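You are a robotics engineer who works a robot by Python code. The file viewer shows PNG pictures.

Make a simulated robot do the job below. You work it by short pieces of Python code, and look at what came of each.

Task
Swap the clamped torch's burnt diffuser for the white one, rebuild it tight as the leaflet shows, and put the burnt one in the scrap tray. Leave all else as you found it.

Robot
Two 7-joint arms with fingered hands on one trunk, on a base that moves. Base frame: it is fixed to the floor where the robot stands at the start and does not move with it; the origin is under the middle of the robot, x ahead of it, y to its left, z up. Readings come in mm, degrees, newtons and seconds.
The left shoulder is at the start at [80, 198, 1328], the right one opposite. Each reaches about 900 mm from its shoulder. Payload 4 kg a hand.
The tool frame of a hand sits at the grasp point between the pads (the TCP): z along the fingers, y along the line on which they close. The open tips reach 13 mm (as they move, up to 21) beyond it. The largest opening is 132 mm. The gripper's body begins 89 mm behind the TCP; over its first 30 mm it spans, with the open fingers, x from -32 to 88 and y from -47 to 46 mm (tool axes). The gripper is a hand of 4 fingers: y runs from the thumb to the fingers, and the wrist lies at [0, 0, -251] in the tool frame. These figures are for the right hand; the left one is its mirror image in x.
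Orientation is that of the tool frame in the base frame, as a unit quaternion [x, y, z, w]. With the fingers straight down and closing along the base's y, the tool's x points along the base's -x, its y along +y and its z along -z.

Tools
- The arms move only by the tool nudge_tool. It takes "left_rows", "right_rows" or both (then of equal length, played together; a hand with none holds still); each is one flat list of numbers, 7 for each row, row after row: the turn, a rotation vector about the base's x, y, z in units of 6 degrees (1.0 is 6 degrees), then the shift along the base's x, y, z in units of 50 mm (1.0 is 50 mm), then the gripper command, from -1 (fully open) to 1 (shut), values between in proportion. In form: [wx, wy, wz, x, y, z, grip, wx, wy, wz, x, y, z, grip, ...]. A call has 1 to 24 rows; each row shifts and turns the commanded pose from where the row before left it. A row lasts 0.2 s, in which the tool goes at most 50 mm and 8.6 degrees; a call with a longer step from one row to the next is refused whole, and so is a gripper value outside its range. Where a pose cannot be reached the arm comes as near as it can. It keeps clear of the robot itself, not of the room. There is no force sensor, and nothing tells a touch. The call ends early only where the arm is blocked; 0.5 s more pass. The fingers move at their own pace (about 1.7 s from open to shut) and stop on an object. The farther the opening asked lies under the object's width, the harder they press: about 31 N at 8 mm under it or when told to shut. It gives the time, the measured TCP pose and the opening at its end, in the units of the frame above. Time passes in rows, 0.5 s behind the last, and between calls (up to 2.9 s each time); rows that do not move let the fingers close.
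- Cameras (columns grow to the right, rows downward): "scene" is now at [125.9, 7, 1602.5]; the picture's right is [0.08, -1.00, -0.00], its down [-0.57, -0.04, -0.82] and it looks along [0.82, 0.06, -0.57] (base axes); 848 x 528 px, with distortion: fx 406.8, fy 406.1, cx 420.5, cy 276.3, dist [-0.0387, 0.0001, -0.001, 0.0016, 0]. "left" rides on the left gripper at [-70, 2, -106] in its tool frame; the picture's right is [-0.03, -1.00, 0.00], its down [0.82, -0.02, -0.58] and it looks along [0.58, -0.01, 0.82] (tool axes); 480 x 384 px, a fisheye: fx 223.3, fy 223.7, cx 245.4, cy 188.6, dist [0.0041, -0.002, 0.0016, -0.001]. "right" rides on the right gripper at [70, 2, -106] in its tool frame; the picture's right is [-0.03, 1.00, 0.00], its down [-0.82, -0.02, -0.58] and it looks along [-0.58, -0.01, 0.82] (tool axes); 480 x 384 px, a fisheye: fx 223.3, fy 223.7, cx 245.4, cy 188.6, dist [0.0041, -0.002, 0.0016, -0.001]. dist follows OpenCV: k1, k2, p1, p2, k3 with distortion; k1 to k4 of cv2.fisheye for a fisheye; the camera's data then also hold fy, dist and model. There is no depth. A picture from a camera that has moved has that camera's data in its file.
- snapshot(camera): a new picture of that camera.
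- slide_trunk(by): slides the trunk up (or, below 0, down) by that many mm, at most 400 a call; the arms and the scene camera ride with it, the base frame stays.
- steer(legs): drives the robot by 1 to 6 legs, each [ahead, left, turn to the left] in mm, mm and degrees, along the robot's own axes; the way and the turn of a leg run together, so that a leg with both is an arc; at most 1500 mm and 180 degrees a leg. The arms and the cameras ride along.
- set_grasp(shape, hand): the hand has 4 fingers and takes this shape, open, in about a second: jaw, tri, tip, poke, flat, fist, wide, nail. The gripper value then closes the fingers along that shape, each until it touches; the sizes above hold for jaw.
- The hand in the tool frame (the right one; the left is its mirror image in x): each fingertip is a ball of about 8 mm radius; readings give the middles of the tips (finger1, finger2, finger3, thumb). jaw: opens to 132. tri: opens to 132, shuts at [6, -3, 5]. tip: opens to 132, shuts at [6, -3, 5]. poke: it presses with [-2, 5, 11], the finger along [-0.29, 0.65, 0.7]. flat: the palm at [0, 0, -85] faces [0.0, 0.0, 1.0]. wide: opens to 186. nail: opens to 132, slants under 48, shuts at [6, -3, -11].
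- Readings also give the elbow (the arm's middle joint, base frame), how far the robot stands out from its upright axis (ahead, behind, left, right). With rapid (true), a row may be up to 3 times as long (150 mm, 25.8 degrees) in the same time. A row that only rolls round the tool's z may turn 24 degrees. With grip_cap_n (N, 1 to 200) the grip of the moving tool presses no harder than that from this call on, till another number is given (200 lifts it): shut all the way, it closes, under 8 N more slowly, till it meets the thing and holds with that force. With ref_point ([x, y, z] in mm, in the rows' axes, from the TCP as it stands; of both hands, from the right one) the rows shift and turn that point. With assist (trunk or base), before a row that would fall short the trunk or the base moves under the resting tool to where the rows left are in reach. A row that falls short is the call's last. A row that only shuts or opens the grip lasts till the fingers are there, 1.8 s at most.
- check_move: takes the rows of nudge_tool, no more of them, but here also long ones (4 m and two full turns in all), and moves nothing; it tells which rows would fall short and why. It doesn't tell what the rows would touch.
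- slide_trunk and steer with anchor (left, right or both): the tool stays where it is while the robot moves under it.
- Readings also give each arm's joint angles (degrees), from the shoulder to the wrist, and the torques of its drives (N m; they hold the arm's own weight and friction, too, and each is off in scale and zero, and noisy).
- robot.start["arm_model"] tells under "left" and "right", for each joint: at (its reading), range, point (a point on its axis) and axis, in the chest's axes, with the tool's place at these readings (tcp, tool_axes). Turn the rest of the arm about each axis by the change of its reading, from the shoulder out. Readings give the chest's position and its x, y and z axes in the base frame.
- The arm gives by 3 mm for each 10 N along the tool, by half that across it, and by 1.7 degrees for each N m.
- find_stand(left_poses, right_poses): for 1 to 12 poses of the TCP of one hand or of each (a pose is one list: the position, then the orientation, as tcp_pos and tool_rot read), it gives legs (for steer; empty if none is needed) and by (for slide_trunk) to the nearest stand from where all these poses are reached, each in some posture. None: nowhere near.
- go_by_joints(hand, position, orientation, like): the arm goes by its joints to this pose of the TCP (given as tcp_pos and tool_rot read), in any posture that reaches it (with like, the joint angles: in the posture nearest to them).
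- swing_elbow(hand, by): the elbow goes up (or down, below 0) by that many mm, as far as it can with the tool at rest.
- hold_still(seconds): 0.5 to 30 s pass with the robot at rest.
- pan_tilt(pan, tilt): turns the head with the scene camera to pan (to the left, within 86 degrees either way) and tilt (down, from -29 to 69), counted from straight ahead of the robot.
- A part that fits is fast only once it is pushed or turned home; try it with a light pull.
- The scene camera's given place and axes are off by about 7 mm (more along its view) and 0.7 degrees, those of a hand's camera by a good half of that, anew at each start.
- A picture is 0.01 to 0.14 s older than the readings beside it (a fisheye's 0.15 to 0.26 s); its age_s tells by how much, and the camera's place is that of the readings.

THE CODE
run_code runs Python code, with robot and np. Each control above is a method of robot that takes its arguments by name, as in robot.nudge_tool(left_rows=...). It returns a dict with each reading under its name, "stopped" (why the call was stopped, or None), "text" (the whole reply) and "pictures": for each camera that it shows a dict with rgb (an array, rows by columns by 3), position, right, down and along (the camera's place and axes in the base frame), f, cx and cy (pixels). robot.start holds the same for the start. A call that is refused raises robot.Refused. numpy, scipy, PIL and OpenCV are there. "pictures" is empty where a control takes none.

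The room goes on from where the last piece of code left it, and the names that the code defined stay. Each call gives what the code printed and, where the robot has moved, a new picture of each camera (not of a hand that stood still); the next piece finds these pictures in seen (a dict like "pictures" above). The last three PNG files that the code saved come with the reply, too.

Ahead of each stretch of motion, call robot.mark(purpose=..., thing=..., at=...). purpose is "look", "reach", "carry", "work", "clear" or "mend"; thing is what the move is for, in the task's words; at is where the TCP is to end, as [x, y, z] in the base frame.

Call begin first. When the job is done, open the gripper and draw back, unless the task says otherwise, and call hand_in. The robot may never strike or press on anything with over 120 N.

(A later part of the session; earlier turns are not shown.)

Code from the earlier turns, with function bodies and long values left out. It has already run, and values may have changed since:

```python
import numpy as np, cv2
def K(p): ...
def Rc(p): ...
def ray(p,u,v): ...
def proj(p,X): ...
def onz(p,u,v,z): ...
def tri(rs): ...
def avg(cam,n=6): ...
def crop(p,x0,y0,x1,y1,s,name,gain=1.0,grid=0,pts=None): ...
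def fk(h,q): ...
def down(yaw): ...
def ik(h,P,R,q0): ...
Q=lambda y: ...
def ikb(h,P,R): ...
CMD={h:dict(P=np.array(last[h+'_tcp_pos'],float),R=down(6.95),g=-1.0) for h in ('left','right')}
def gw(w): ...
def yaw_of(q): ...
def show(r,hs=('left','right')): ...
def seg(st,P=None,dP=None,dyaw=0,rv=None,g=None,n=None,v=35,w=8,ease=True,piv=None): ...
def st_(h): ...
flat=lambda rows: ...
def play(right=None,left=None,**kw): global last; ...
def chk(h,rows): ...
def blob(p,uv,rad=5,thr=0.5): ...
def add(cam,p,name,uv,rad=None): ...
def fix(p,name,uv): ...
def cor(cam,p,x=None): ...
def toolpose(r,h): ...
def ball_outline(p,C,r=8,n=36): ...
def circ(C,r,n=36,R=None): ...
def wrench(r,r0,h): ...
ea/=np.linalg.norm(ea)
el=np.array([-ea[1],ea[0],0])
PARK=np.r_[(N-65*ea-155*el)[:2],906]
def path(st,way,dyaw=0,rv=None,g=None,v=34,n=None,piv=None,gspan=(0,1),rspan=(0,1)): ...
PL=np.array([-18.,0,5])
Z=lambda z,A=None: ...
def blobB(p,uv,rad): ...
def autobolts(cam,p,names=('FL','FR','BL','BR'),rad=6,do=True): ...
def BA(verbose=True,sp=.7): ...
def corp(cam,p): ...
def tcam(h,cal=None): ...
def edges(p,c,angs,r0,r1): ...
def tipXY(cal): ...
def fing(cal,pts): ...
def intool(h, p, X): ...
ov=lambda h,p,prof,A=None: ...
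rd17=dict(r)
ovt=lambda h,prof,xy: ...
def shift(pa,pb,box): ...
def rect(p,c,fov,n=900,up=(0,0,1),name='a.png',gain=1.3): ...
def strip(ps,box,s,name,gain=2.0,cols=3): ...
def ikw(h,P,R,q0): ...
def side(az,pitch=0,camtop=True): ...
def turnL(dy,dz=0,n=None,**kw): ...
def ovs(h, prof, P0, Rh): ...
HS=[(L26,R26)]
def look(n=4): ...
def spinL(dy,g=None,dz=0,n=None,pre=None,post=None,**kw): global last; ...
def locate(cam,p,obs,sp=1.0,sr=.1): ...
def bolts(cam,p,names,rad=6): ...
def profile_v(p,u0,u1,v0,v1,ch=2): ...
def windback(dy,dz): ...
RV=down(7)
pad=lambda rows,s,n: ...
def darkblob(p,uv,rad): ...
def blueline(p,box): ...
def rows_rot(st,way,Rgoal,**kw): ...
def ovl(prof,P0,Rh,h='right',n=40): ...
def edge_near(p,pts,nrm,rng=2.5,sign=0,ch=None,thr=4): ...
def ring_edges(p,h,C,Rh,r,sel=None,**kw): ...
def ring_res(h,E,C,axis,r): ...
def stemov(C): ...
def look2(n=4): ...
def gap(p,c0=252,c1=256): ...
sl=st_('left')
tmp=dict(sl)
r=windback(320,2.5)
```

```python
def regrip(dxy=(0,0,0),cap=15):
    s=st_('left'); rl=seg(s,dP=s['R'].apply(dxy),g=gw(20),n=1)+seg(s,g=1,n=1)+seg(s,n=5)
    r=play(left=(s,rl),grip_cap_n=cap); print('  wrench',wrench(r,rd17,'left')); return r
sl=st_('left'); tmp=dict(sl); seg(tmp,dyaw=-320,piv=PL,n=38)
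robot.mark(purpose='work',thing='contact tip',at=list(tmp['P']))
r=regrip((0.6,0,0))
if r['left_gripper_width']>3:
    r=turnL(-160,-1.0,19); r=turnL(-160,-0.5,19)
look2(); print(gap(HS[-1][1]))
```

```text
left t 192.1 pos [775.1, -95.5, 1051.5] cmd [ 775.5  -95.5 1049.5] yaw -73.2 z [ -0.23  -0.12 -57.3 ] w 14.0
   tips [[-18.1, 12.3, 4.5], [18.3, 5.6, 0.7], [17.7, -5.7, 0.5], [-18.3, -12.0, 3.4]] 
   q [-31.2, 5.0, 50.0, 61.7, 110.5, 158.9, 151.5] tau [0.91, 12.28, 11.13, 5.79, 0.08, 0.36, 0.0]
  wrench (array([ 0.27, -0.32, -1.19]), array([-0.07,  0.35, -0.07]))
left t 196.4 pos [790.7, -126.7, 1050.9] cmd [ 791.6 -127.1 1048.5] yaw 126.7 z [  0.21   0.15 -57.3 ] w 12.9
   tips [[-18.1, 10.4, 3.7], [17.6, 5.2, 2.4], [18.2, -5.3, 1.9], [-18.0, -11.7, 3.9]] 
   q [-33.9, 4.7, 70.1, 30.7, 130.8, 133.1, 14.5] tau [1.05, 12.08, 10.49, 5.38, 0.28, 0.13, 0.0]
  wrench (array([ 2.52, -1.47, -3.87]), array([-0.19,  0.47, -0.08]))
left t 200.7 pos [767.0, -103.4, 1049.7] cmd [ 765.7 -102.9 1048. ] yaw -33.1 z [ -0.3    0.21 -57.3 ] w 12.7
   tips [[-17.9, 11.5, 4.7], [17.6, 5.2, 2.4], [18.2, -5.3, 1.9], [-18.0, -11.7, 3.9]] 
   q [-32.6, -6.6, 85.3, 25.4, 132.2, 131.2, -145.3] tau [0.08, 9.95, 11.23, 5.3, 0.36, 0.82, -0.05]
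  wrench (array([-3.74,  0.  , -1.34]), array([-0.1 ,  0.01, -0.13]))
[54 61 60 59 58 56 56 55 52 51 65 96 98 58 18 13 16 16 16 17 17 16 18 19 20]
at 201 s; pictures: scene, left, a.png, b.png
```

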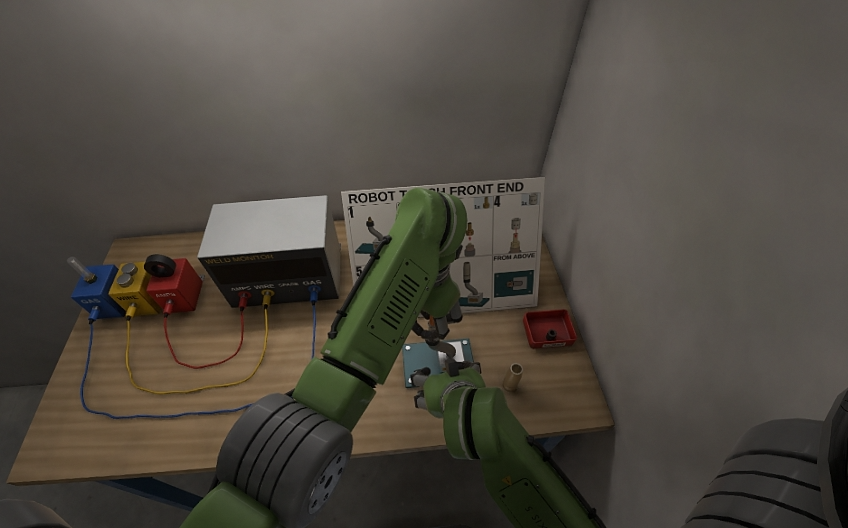

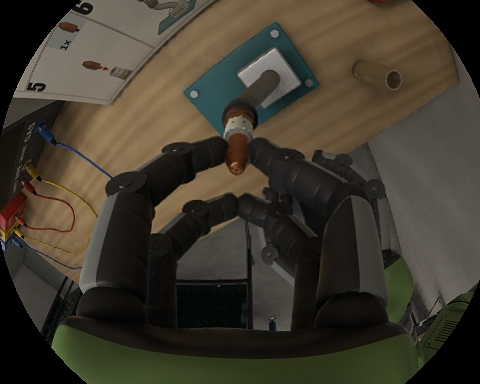

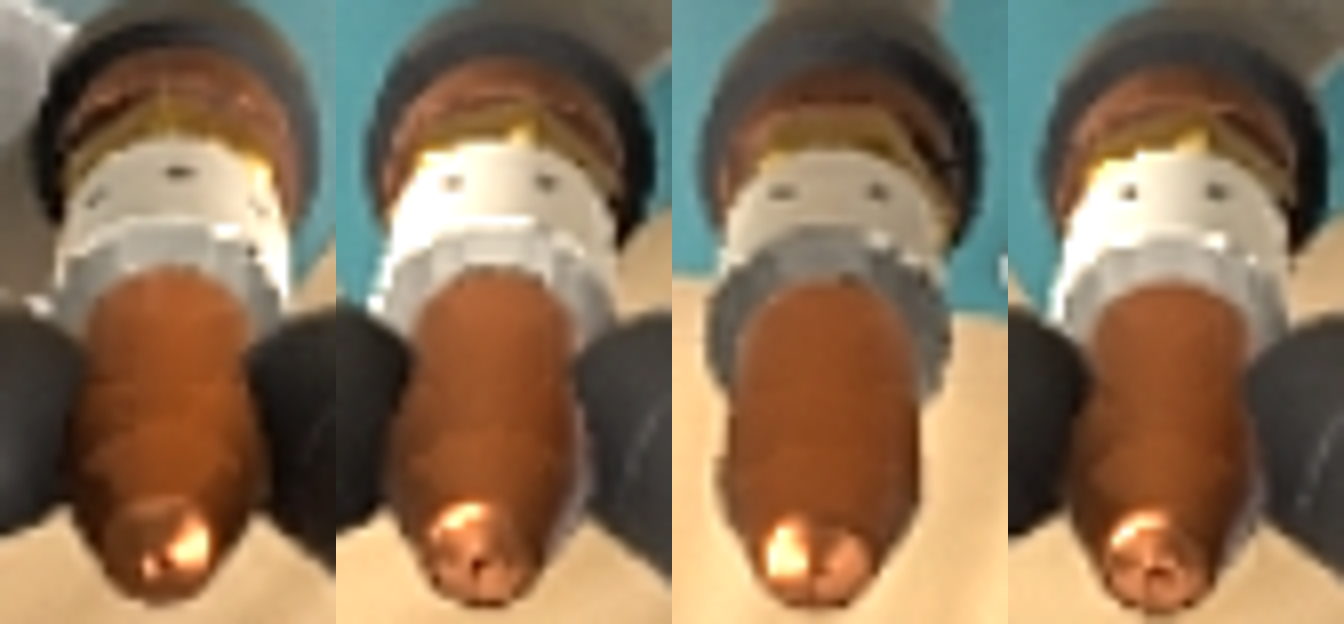

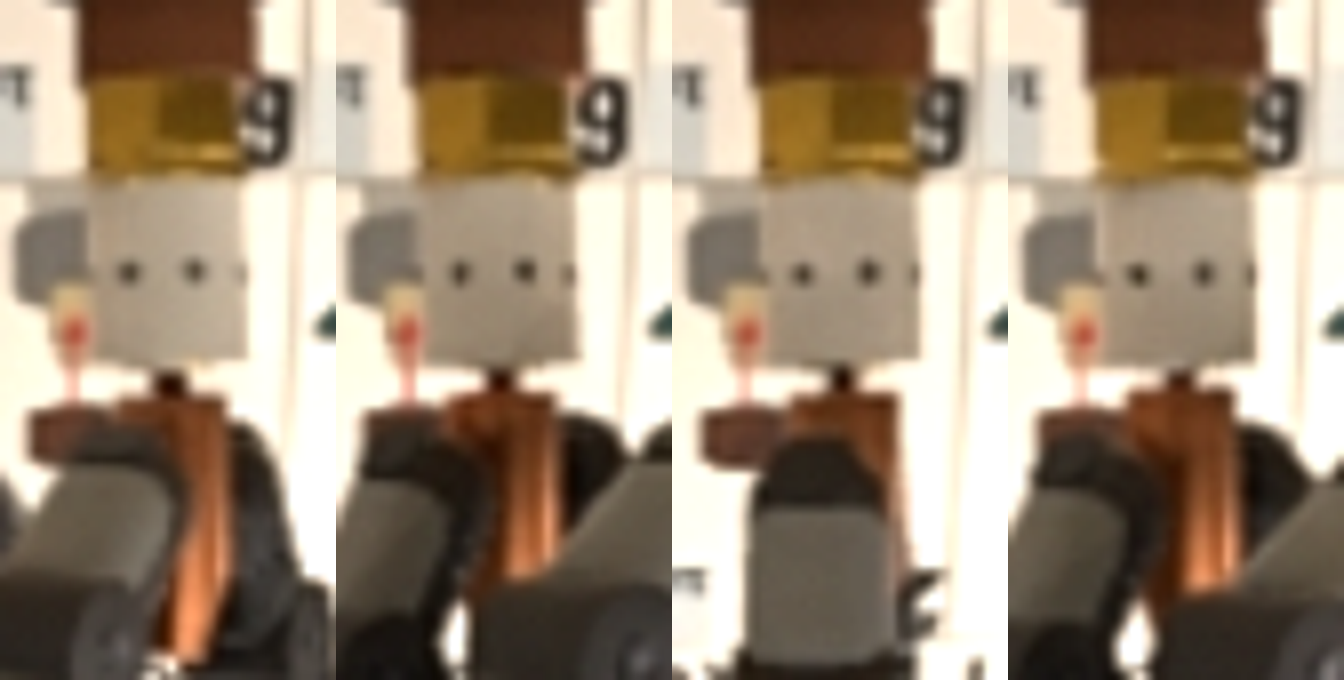

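```python
robot.mark(purpose='work',thing='contact tip',at=list(CMD['left']['P']))
r=windback(320,1.0)
r=regrip((0.0,0,0))
if r['left_gripper_width']>3:
    r=turnL(-160,-1.0,19); HS.append((avg('left',3),avg('right',3))); print(gap(HS[-1][1]))
    if r['left_joint torques'][6]>-0.1: r=turnL(-160,-0.5,19)
look2(); print(gap(HS[-1][1]))
```

```text
left t 206.7 pos [774.3, -95.5, 1051.8] cmd [ 775.5  -95.5 1049. ] yaw -73.2 z [ -0.02   0.16 -57.3 ] w 30.1
   tips [[-18.1, 23.0, 6.0], [18.2, 22.1, 5.4], [18.1, -22.7, 5.3], [-19.0, -23.2, 5.1]] 
   q [-31.3, 5.2, 49.5, 61.9, 110.6, 158.6, 151.9] tau [0.82, 13.6, 11.74, 5.92, -0.05, 0.11, 0.01]
left t 209.8 pos [774.5, -95.5, 1052.0] cmd [ 775.5  -95.5 1049. ] yaw -73.3 z [ -0.12   0.23 -57.3 ] w 7.6
   tips [[-18.0, 12.1, 4.0], [17.8, 4.9, 4.4], [17.8, -4.6, 5.3], [-18.0, -12.1, 4.9]] 
   q [-31.4, 5.1, 49.8, 61.8, 110.4, 158.7, 151.7] tau [0.02, 13.48, 12.45, 6.68, 0.25, 0.55, 0.02]
  wrench (array([-0.75, -1.59,  1.87]), array([ 0.08,  0.23, -0.05]))
left t 213.9 pos [790.6, -127.8, 1048.6] cmd [ 791.6 -127.1 1048. ] yaw 126.8 z [  0.05   0.36 -57.3 ] w 7.5
   tips [[-18.1, 11.3, 3.6], [17.8, 4.9, 4.4], [17.8, -4.6, 5.3], [-18.0, -12.1, 4.9]] 
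   q [-34.0, 4.7, 71.4, 28.4, 131.4, 132.0, 15.5] tau [-0.31, 12.8, 10.79, 5.36, 0.43, 0.61, 0.08]
  wrench (array([ 0.1 , -2.77, -2.1 ]), array([0.22, 0.45, 0.01]))
[ 65  75  75  75  74  75  75  75  73  73  84 107  84  30  15  18  19  18  19  20  21  23  24  26  27]
left t 218.0 pos [765.0, -103.4, 1049.3] cmd [ 765.7 -102.9 1047.5] yaw -33.2 z [  0.14   0.08 -57.3 ] w 7.0
   tips [[-17.4, 10.9, 4.4], [17.8, 4.9, 4.4], [17.8, -4.6, 5.3], [-18.6, -12.4, 4.7]] 
   q [-32.7, -7.3, 85.9, 24.9, 132.9, 129.9, -144.5] tau [0.06, 11.6, 11.43, 5.69, 0.69, 0.67, 0.02]
  wrench (array([-0.84, -2.08, -1.76]), array([-0.2 ,  0.24, -0.06]))
[49 60 60 58 56 53 52 50 50 48 57 80 66 24 15 17 14 14 16 18 19 19 20 21 22]
at 218 s; pictures: scene, left, a.png, b.png
```

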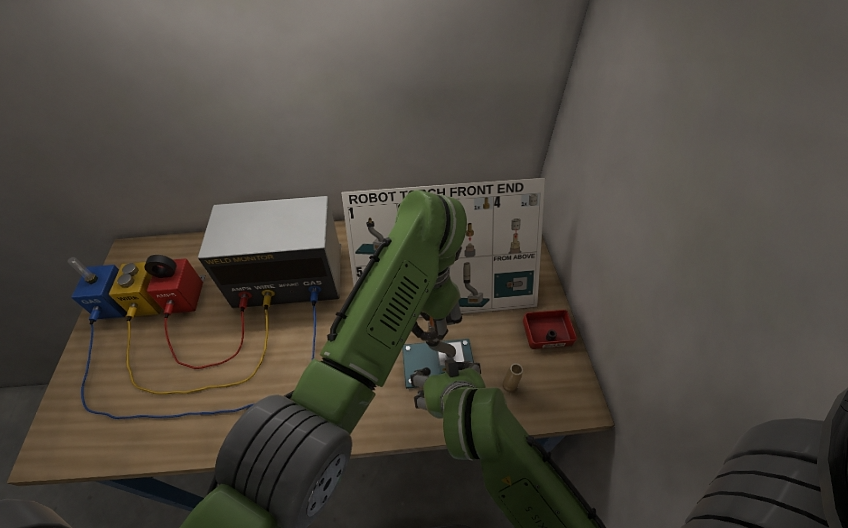

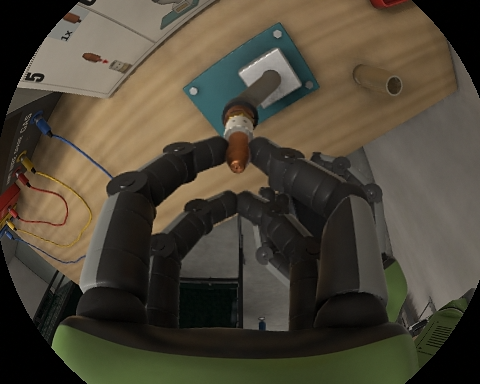

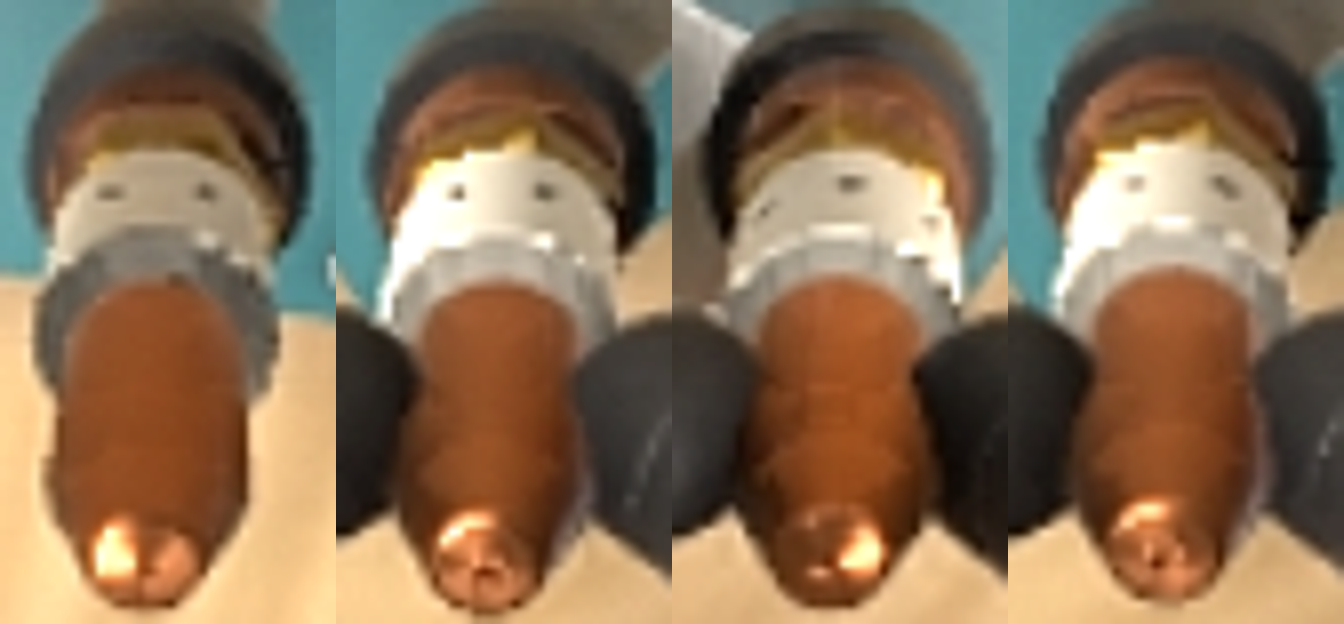

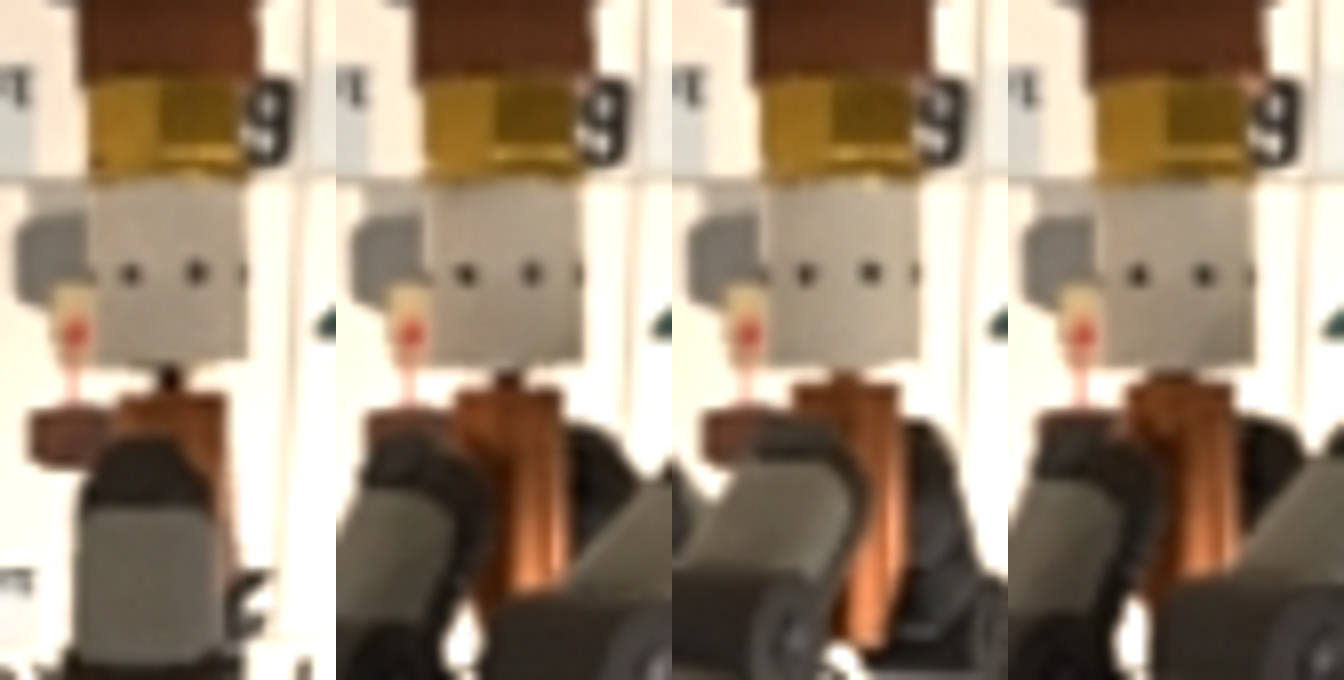

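```python
robot.mark(purpose='work',thing='contact tip',at=list(CMD['left']['P']))
r=windback(320,1.0)
r=regrip((0.0,0,0),cap=20)
if r['left_gripper_width']>3:
    r=turnL(-160,-1.0,19); HS.append((avg('left',3),avg('right',3))); print(gap(HS[-1][1]))
    if r['left_joint torques'][6]>-0.1: r=turnL(-160,-0.5,19)
look2(); print(gap(HS[-1][1]))
```

```text
left t 224.2 pos [774.3, -96.3, 1050.1] cmd [ 775.5  -95.5 1048.5] yaw -72.9 z [ -0.02   0.16 -57.3 ] w 31.4
   tips [[-18.3, 23.8, 5.8], [17.9, 23.5, 6.4], [18.0, -22.9, 4.8], [-19.3, -23.2, 4.7]] 
   q [-31.3, 4.4, 51.2, 60.5, 112.1, 157.0, 153.5] tau [0.65, 13.85, 11.39, 6.5, -0.13, 0.17, 0.04]
left t 227.3 pos [774.5, -96.3, 1050.0] cmd [ 775.5  -95.5 1048.5] yaw -73.3 z [ -0.02   0.16 -57.3 ] w 8.2
   tips [[-17.8, 11.8, 4.4], [18.1, 4.5, 3.3], [17.9, -4.7, 4.4], [-19.1, -10.6, 2.5]] 
   q [-31.3, 4.4, 51.2, 60.5, 112.1, 156.9, 153.3] tau [0.7, 13.49, 11.76, 6.53, 0.07, 0.21, -0.03]
  wrench (array([ 1.2 , -0.99,  0.26]), array([-0.03,  0.24, -0.1 ]))
left t 231.6 pos [789.3, -127.9, 1049.3] cmd [ 791.6 -127.1 1047.5] yaw 127.0 z [  0.    0.  -57.3] w 8.3
   tips [[-17.6, 11.7, 2.6], [18.1, 4.5, 3.3], [17.9, -4.7, 4.4], [-19.3, -12.4, 4.7]] 
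   q [-33.8, 4.7, 71.1, 28.8, 131.6, 132.1, 15.4] tau [-0.09, 12.05, 10.99, 5.63, 0.5, 0.52, 0.01]
  wrench (array([-0.08, -2.29, -2.09]), array([-0.01,  0.3 , -0.07]))
[69 77 76 75 75 75 76 76 74 75 77 52 24 16 18 20 20 20 20 22 23 25 27 28 29]
left t 235.9 pos [773.5, -103.7, 1047.1] cmd [ 765.7 -102.9 1047. ] yaw -33.0 z [  0.25   0.04 -57.3 ] w 0.2
   tips [[-17.6, 6.7, 2.3], [17.9, 4.0, 6.2], [17.9, -4.3, 6.1], [-21.9, -0.8, 1.4]] 
   q [-32.6, -6.7, 86.1, 24.0, 133.3, 129.1, -143.9] tau [-2.33, 4.52, 9.77, 2.68, 1.94, 4.25, -0.32]
  wrench (array([-22.03,   3.03,   2.51]), array([-0.37,  0.01, -0.4 ]))
[59 62 61 59 57 56 55 54 53 52 52 46 31 17 12 10 11 12 13 14 14 15 14 14 14]
at 236 s; pictures: scene, left, a.png, b.png
```

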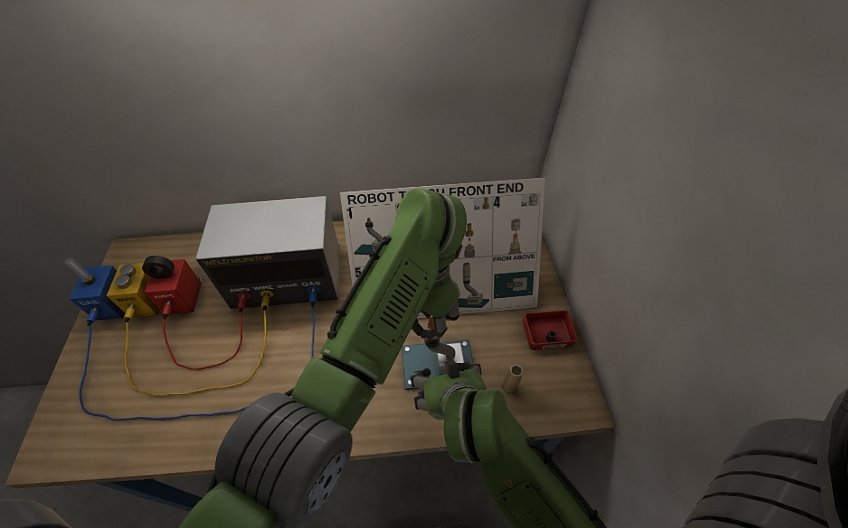

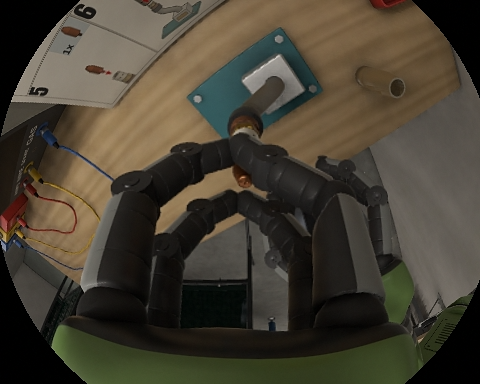

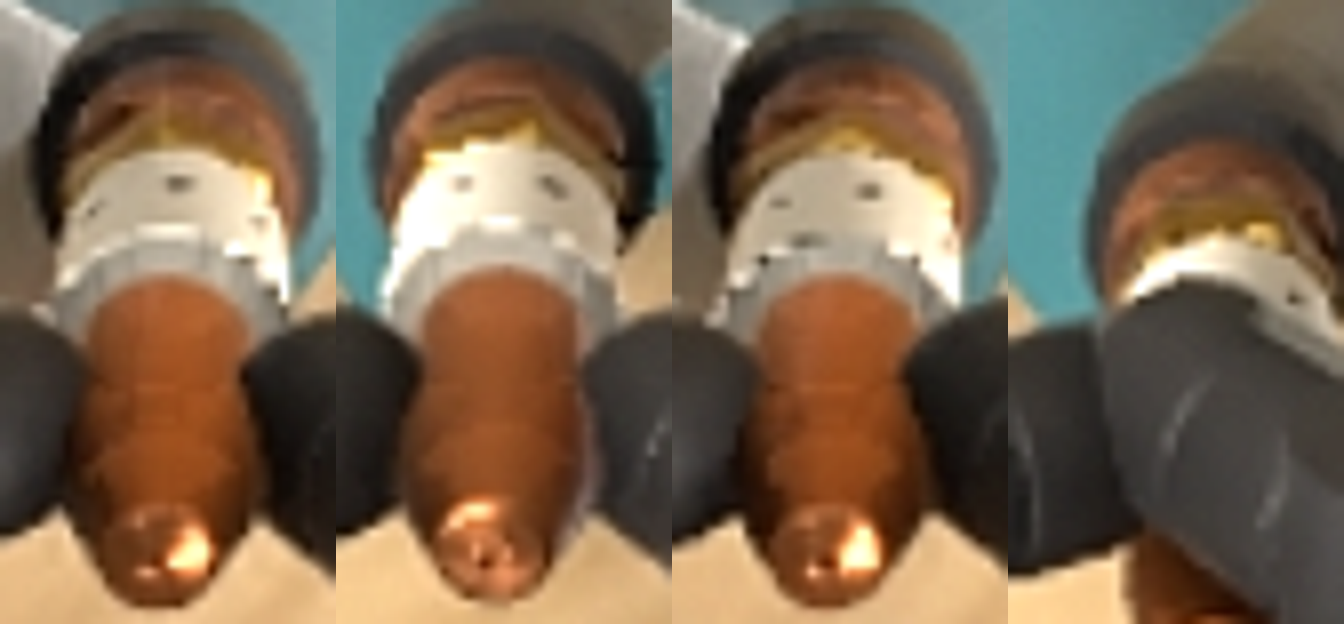

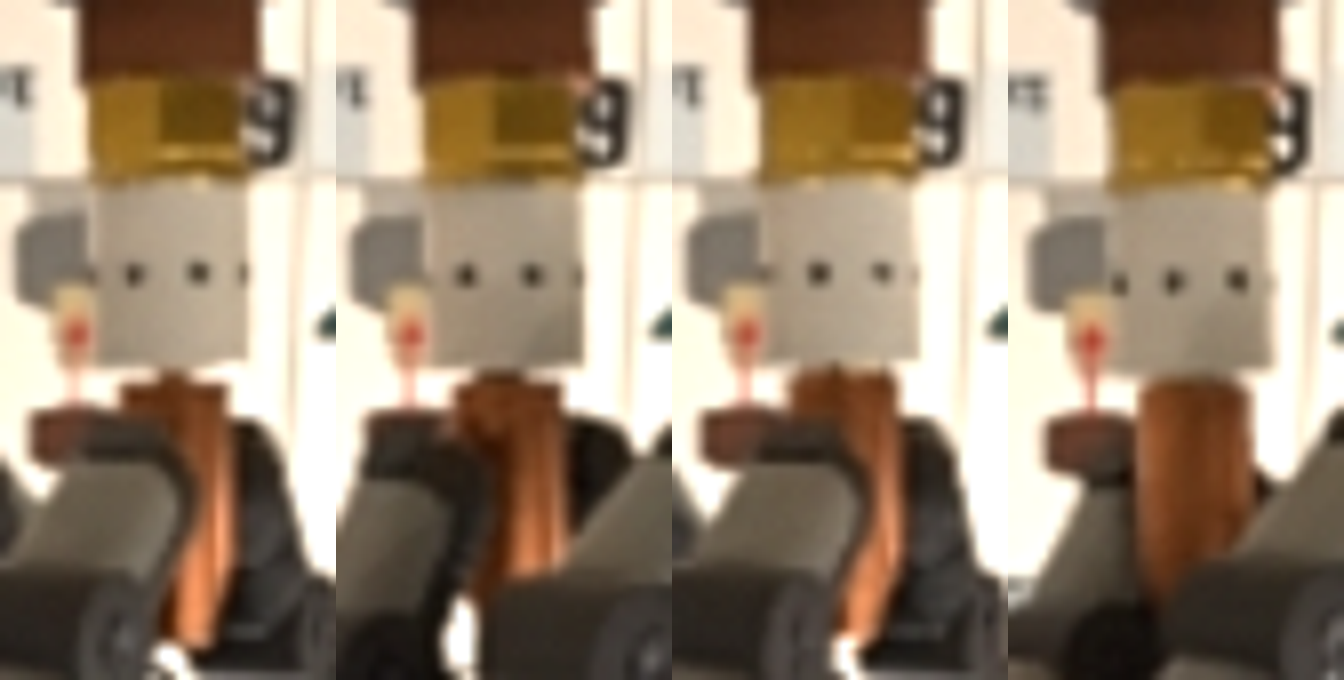

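```python
s=st_('left'); A0=s['P']+s['R'].apply(PL)
rl=seg(s,dP=[8.5,-0.3,0],n=2)+seg(s,g=gw(32),n=1)+seg(s,n=1)+seg(s,P=A0+[0,0,0.5],dyaw=40,piv=PL,n=6)
robot.mark(purpose='mend',thing='contact tip',at=list(s['P']))
r=play(left=(s,rl)); print(wrench(r,rd17,'left'))
look2(); print(gap(HS[-1][1]))
```

```text
left t 239.0 pos [762.0, -113.5, 1049.2] cmd [ 762.9 -114.9 1047.5] yaw 6.9 z [ -0.01   0.11 -57.3 ] w 32.1
   tips [[-18.1, 23.0, 4.5], [18.4, 24.6, 5.4], [17.6, -23.9, 4.7], [-18.9, -24.1, 5.0]] 
   q [-34.1, -5.5, 79.9, 31.5, 129.9, 134.6, -106.1] tau [0.61, 11.91, 12.23, 6.42, -0.17, 0.16, 0.0]
(array([-0.84,  0.2 ,  0.48]), array([ 0.07, -0.04, -0.08]))
[64 68 68 67 67 67 68 68 67 72 68 45 24 19 17 16 16 17 16 16 16 17 19 19 19]
at 239 s; pictures: scene, left, a.png, b.png
```

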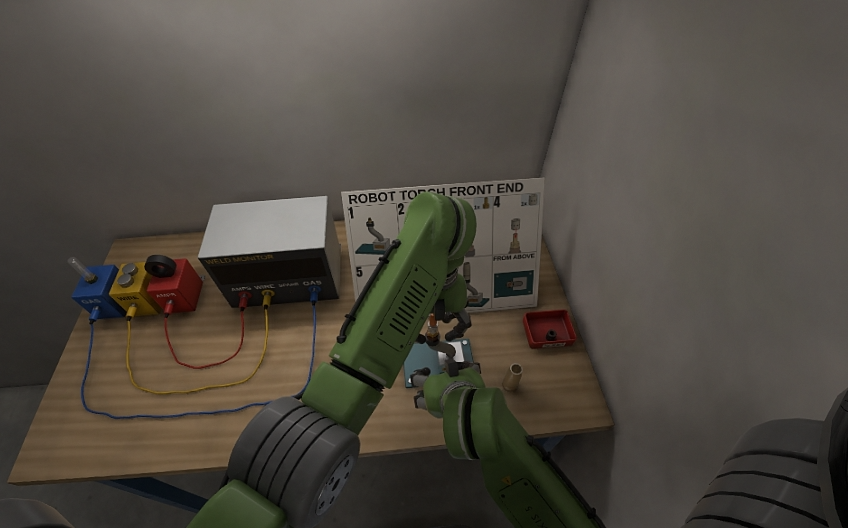

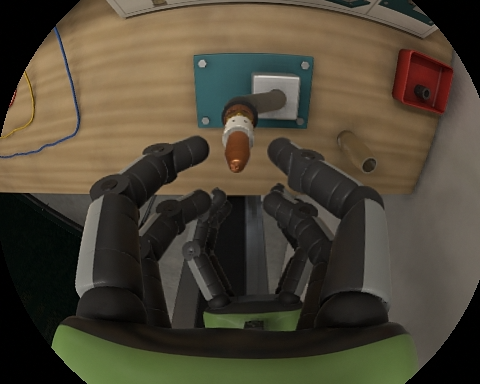

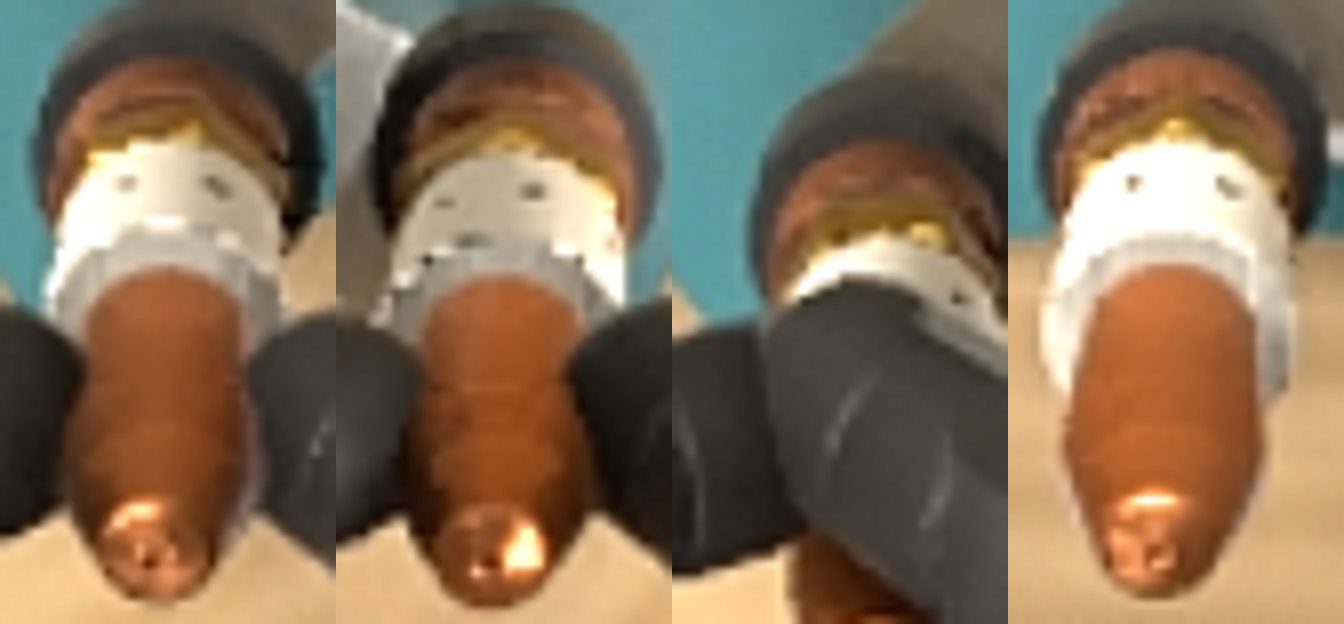

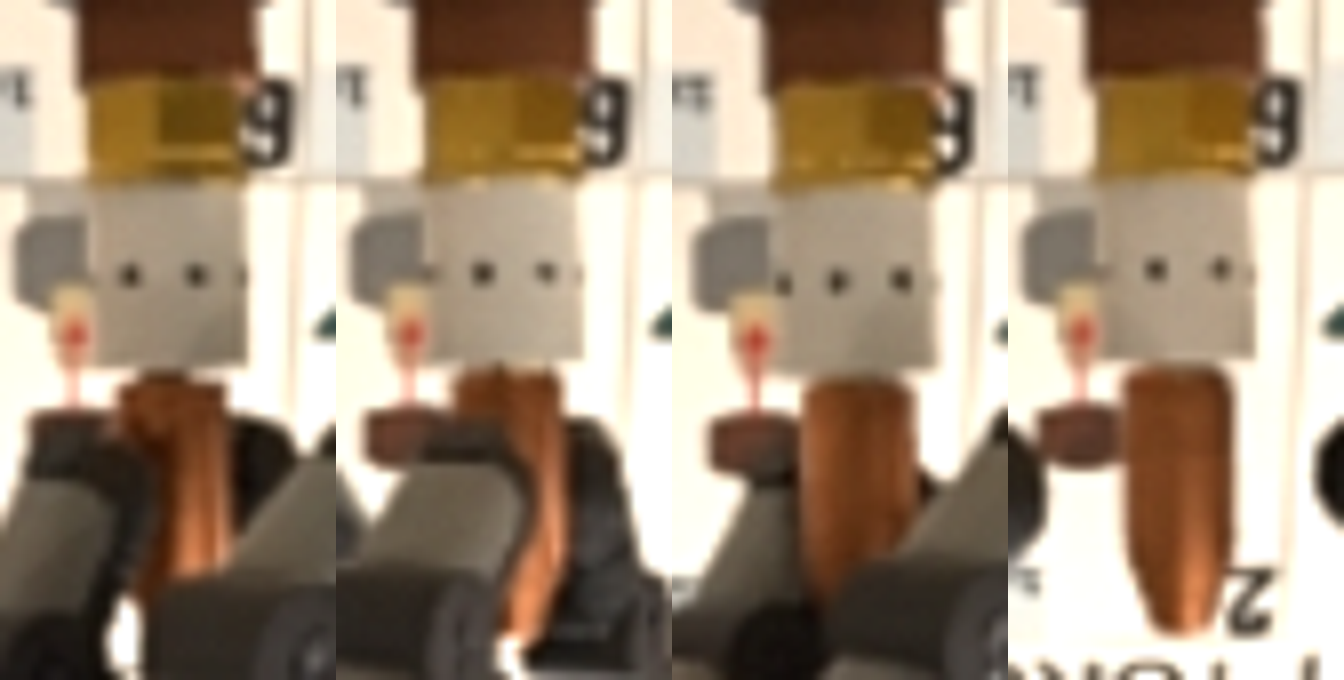

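```python
s=st_('left'); tmp=dict(s); seg(tmp,dyaw=-22,piv=PL,n=4)
robot.mark(purpose='work',thing='contact tip',at=list(tmp['P']))
r=regrip((0,0,0),cap=30)
HS.append((avg('left',3),avg('right',3)))
r=turnL(-22,0,5)
look2(); print(gap(HS[-1][1]))
```

```text
left t 241.3 pos [760.7, -115.0, 1048.8] cmd [ 762.9 -114.9 1047.5] yaw 6.7 z [ -0.23  -0.01 -57.3 ] w 4.2
   tips [[-17.0, 11.6, 5.0], [18.3, 3.9, 3.6], [18.0, -4.6, 3.6], [-17.9, -11.2, 4.1]] 
   q [-34.1, -5.5, 79.9, 31.5, 129.9, 134.5, -106.3] tau [1.32, 13.35, 13.29, 6.82, -0.28, 0.09, 0.07]
  wrench (array([0.46, 0.71, 2.13]), array([-0.  ,  0.18, -0.01]))
left t 242.7 pos [761.5, -109.1, 1048.6] cmd [ 763.4 -108.  1047.5] yaw -14.7 z [ -0.33   0.16 -57.3 ] w 4.2
   tips [[-17.0, 11.6, 5.0], [18.3, 3.9, 3.6], [18.0, -4.6, 3.6], [-19.6, -10.8, 4.4]] 
   q [-33.4, -6.7, 83.4, 27.8, 131.5, 132.4, -126.9] tau [1.3, 14.89, 14.58, 8.16, -0.03, -0.79, -0.22]
  wrench (array([ 5.16, -1.46,  2.12]), array([-0.27,  0.12, -0.3 ]))
[57 61 59 56 53 51 52 51 50 55 63 44 26 25 27 24 18 15 13 11 11 18 28 36 41]
at 243 s; pictures: scene, left, a.png, b.png
```

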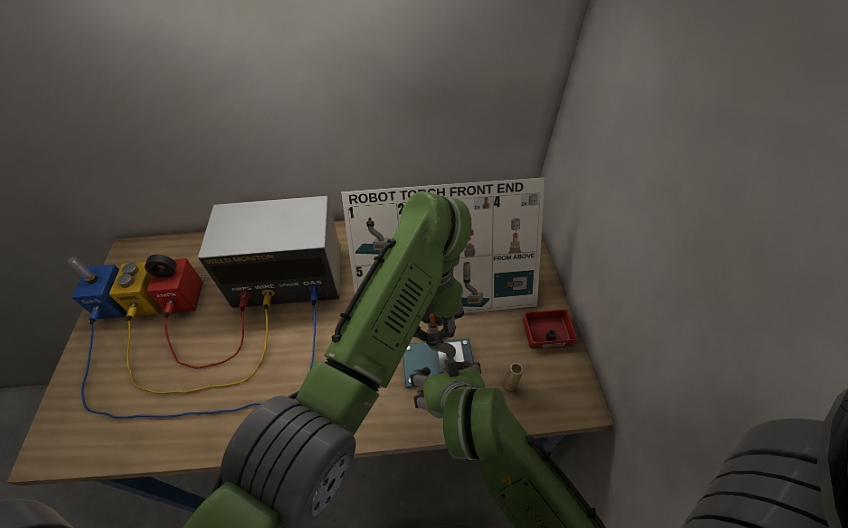

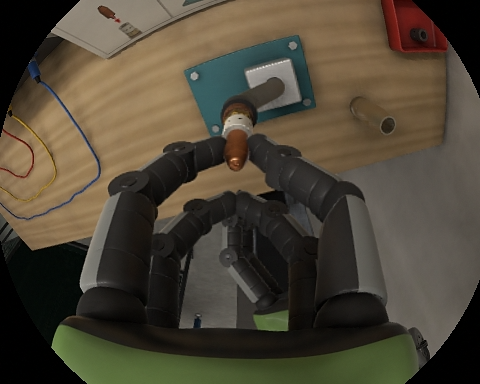

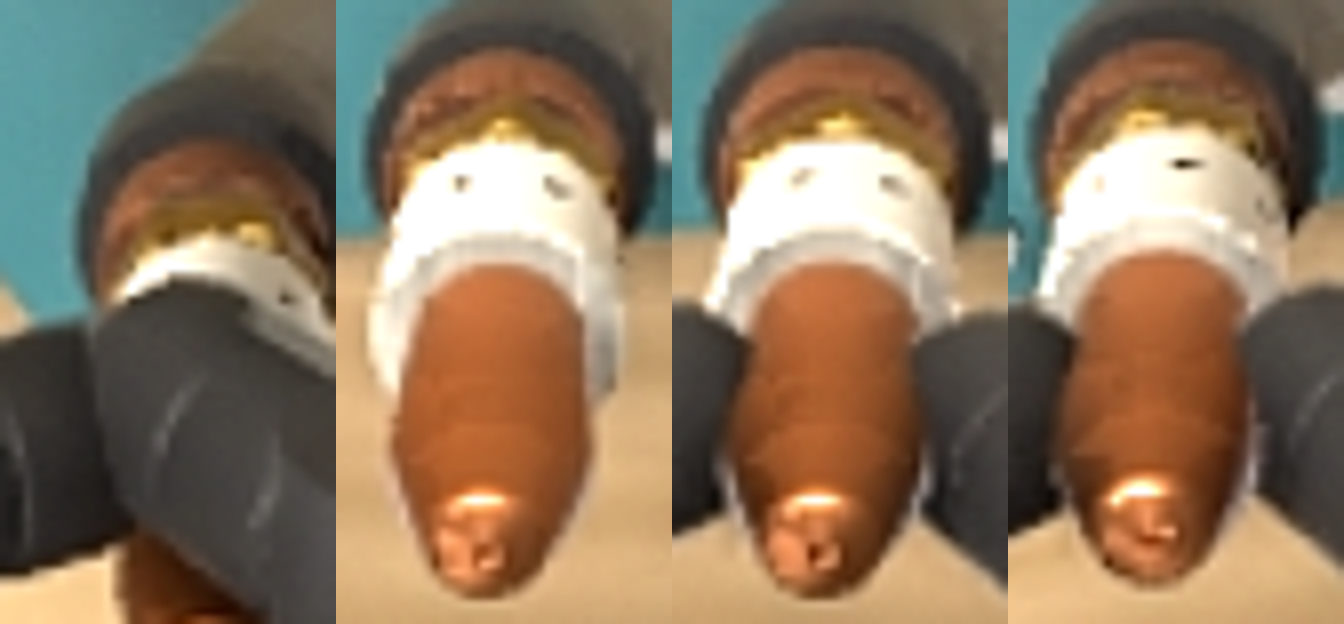

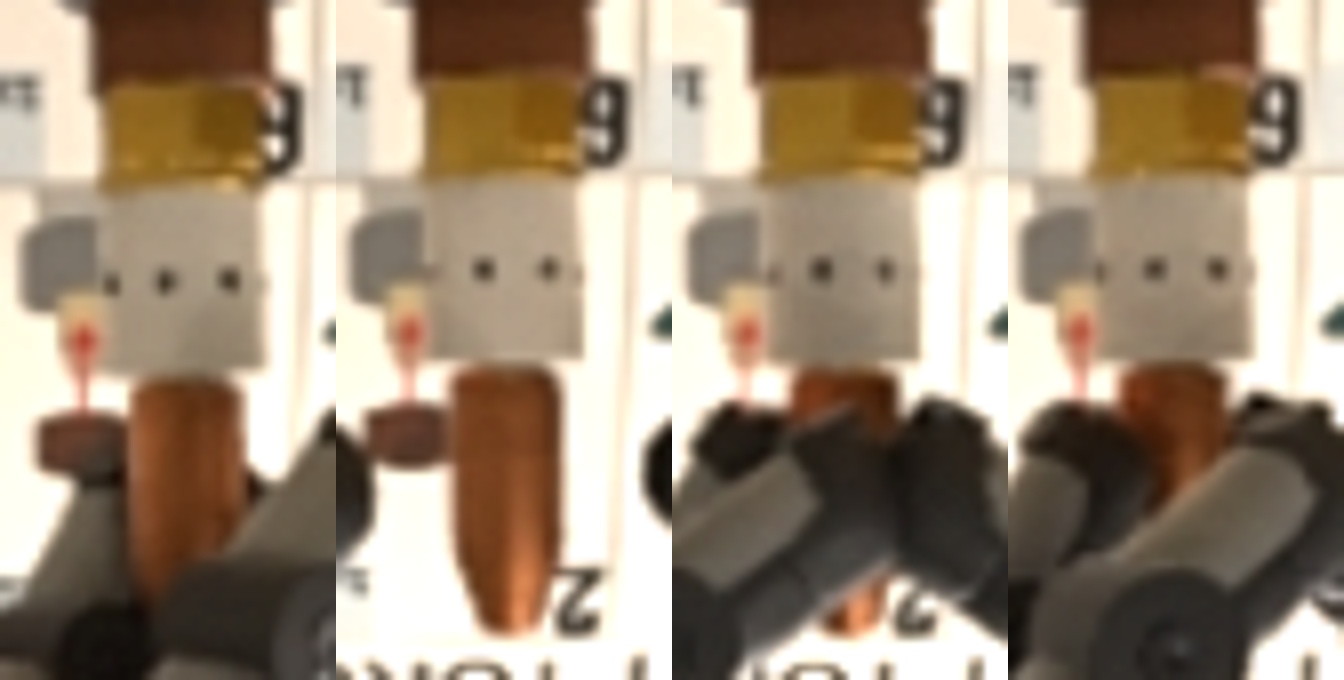

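```python
s=st_('left'); rl=seg(s,dP=[0,0,2.0],n=2)
robot.mark(purpose='work',thing='contact tip',at=list(s['P']))
r=play(left=(s,rl)); print(wrench(r,rd17,'left'))
look2(); print(gap(HS[-1][1]))
S61=avg('scene',2)
for uv in [(338,298),(328,250),(225,308),(540,307)]: print(uv,onz(S61,*uv,859) if onz.__code__.co_argcount==4 else onz(S61,uv,859))
```

```text
left t 243.5 pos [761.5, -109.0, 1048.8] cmd [ 763.4 -108.  1049.5] yaw -14.8 z [ -0.45   0.06 -57.3 ] w 4.2
   tips [[-17.0, 11.6, 5.0], [18.3, 3.9, 3.6], [18.0, -4.6, 3.6], [-19.6, -10.8, 4.4]] 
   q [-33.4, -6.7, 83.5, 27.7, 131.4, 132.5, -127.0] tau [1.35, 15.93, 14.67, 8.44, -0.25, -0.59, -0.2]
(array([ 3.96, -0.5 ,  4.49]), array([-0.09,  0.2 , -0.27]))
[54 58 56 53 52 51 50 48 45 48 62 48 26 18 20 18 16 14 13 12 13 13 14 19 28]
(338, 298) [926.92 111.11 859.  ]
(328, 250) [1074.41  160.33  859.  ]
(225, 308) [888.62 376.26 859.  ]
(540, 307) [ 918.34 -368.03  859.  ]
at 243 s; pictures: scene, a.png, b.png
```

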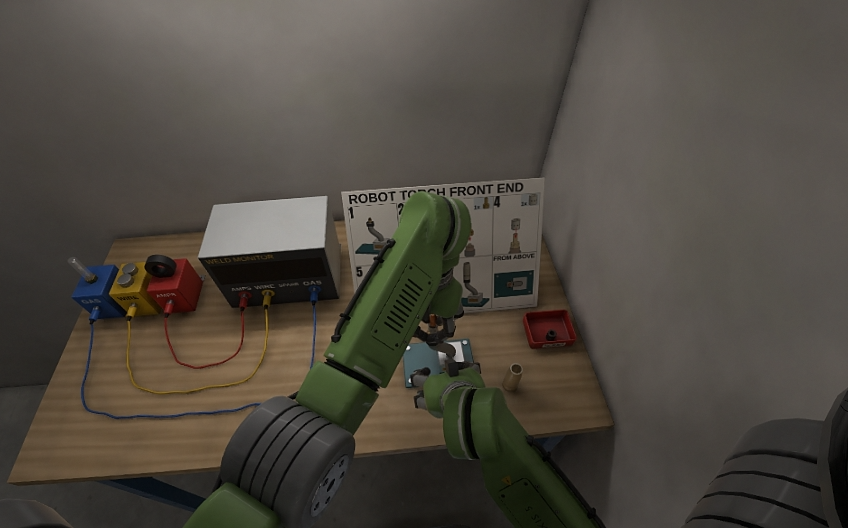

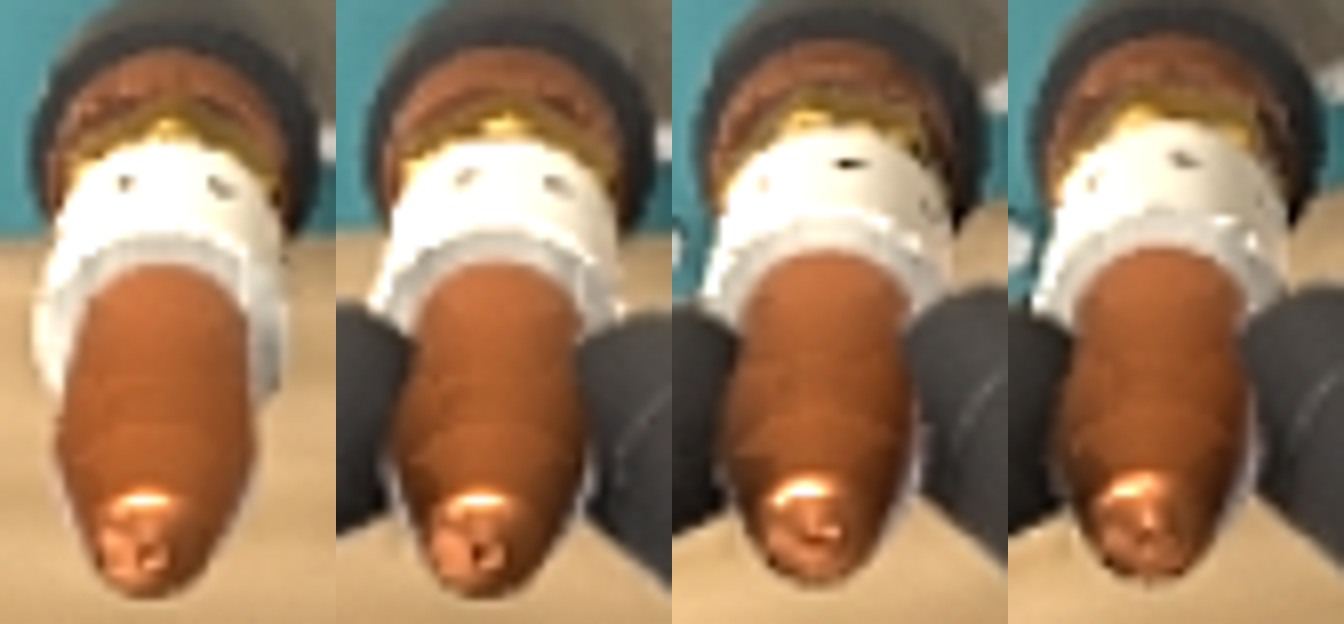

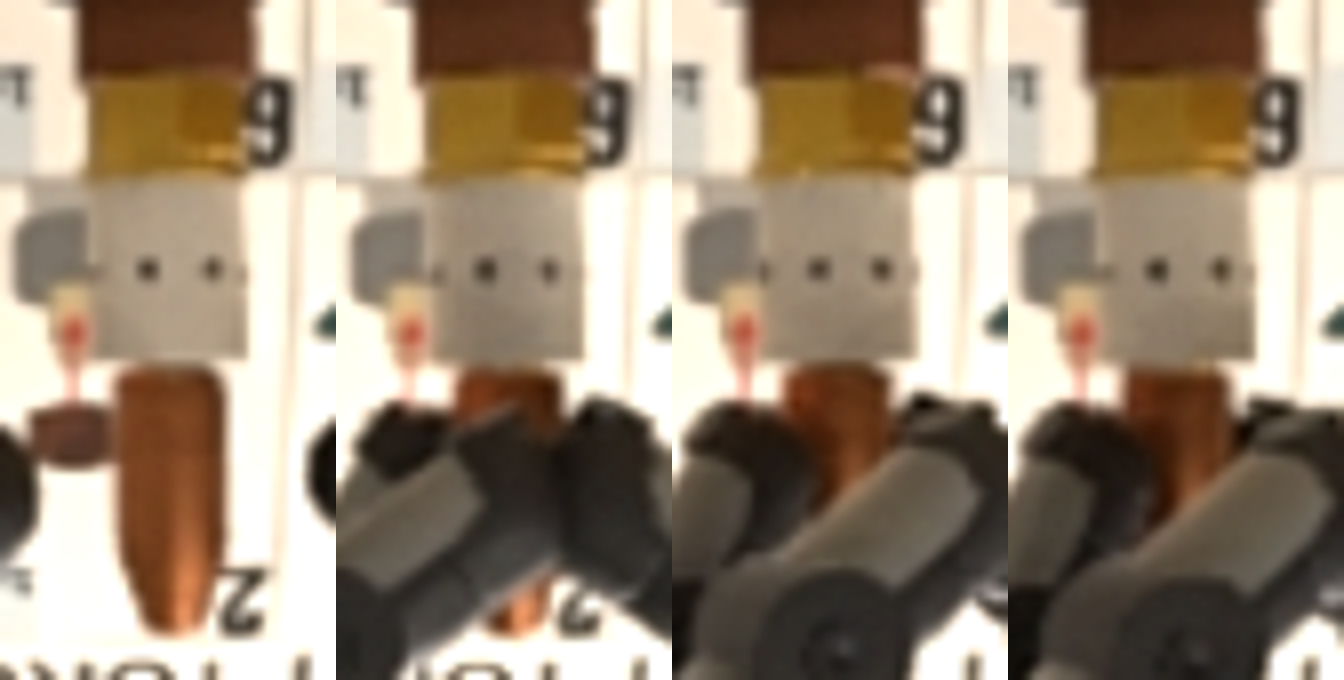

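```python
L62=HS[-1][0]
NP=lambda z,r=13.3:[[PARK[0]+r*np.cos(a),PARK[1]+r*np.sin(a),z] for a in np.linspace(0,2*np.pi,16,endpoint=False)]
c=cor('left',L62)
crop(L62,335,80,415,150,10,'a.png',1.8,grid=10,pts=np.vstack([proj(c,NP(939)),proj(c,NP(859))]))
print(proj(c,[Z(1062)]))
LO=side(-83,55,True)
def planL():
    s=st_('left'); P0=s['P'].copy()
    rl=seg(s,g=gw(40),n=1)
    rl+=rows_rot(s,[P0+[0,0,22],P0+[0,8,42],Z(1085)+60*el-14*ea,Z(1050)+110*el-4*ea,Z(1020)+128*el],LO,n=22,rspan=(0.22,1))
    return s,rl
def planR():
    s=st_('right')
    rr=[[0]*6+[s['g']]]*3+rows_rot(s,[[700,-185,988],[728,-262,978],[PARK[0],PARK[1],952]],RV,g=gw(50),n=16,rspan=(0,0.85))
    return s,rr
sl,rl=planL(); sr,rr=planR()
print(len(rl),len(rr),np.abs(np.array(rl)).max(0),np.linalg.norm(np.array(rl)[:,:3],axis=1).max()*6)
rr2=rr+[[0]*6+[sr['g']]]*(len(rl)-len(rr))
print(robot.check_move(left_rows=flat(rl),right_rows=flat(rr2))['text'])
```

```text
[234.27 161.76]
23 19 [0.26 0.3  1.05 0.03 0.25 0.19 0.39] 6.735883071494815
every row is in reach
left fingertips at the last pose, as now bent (base frame): [[751.0, 25.0, 1007.0], [761.0, -3.0, 1028.0], [770.0, -2.0, 1028.0], [773.0, 29.0, 1005.0]]
right fingertips at the last pose, as now bent (base frame): [[715.0, -249.0, 947.0], [750.0, -244.0, 948.0], [757.0, -300.0, 948.0], [721.0, -304.0, 948.0]]
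at 243 s; pictures: scene, a.png
```

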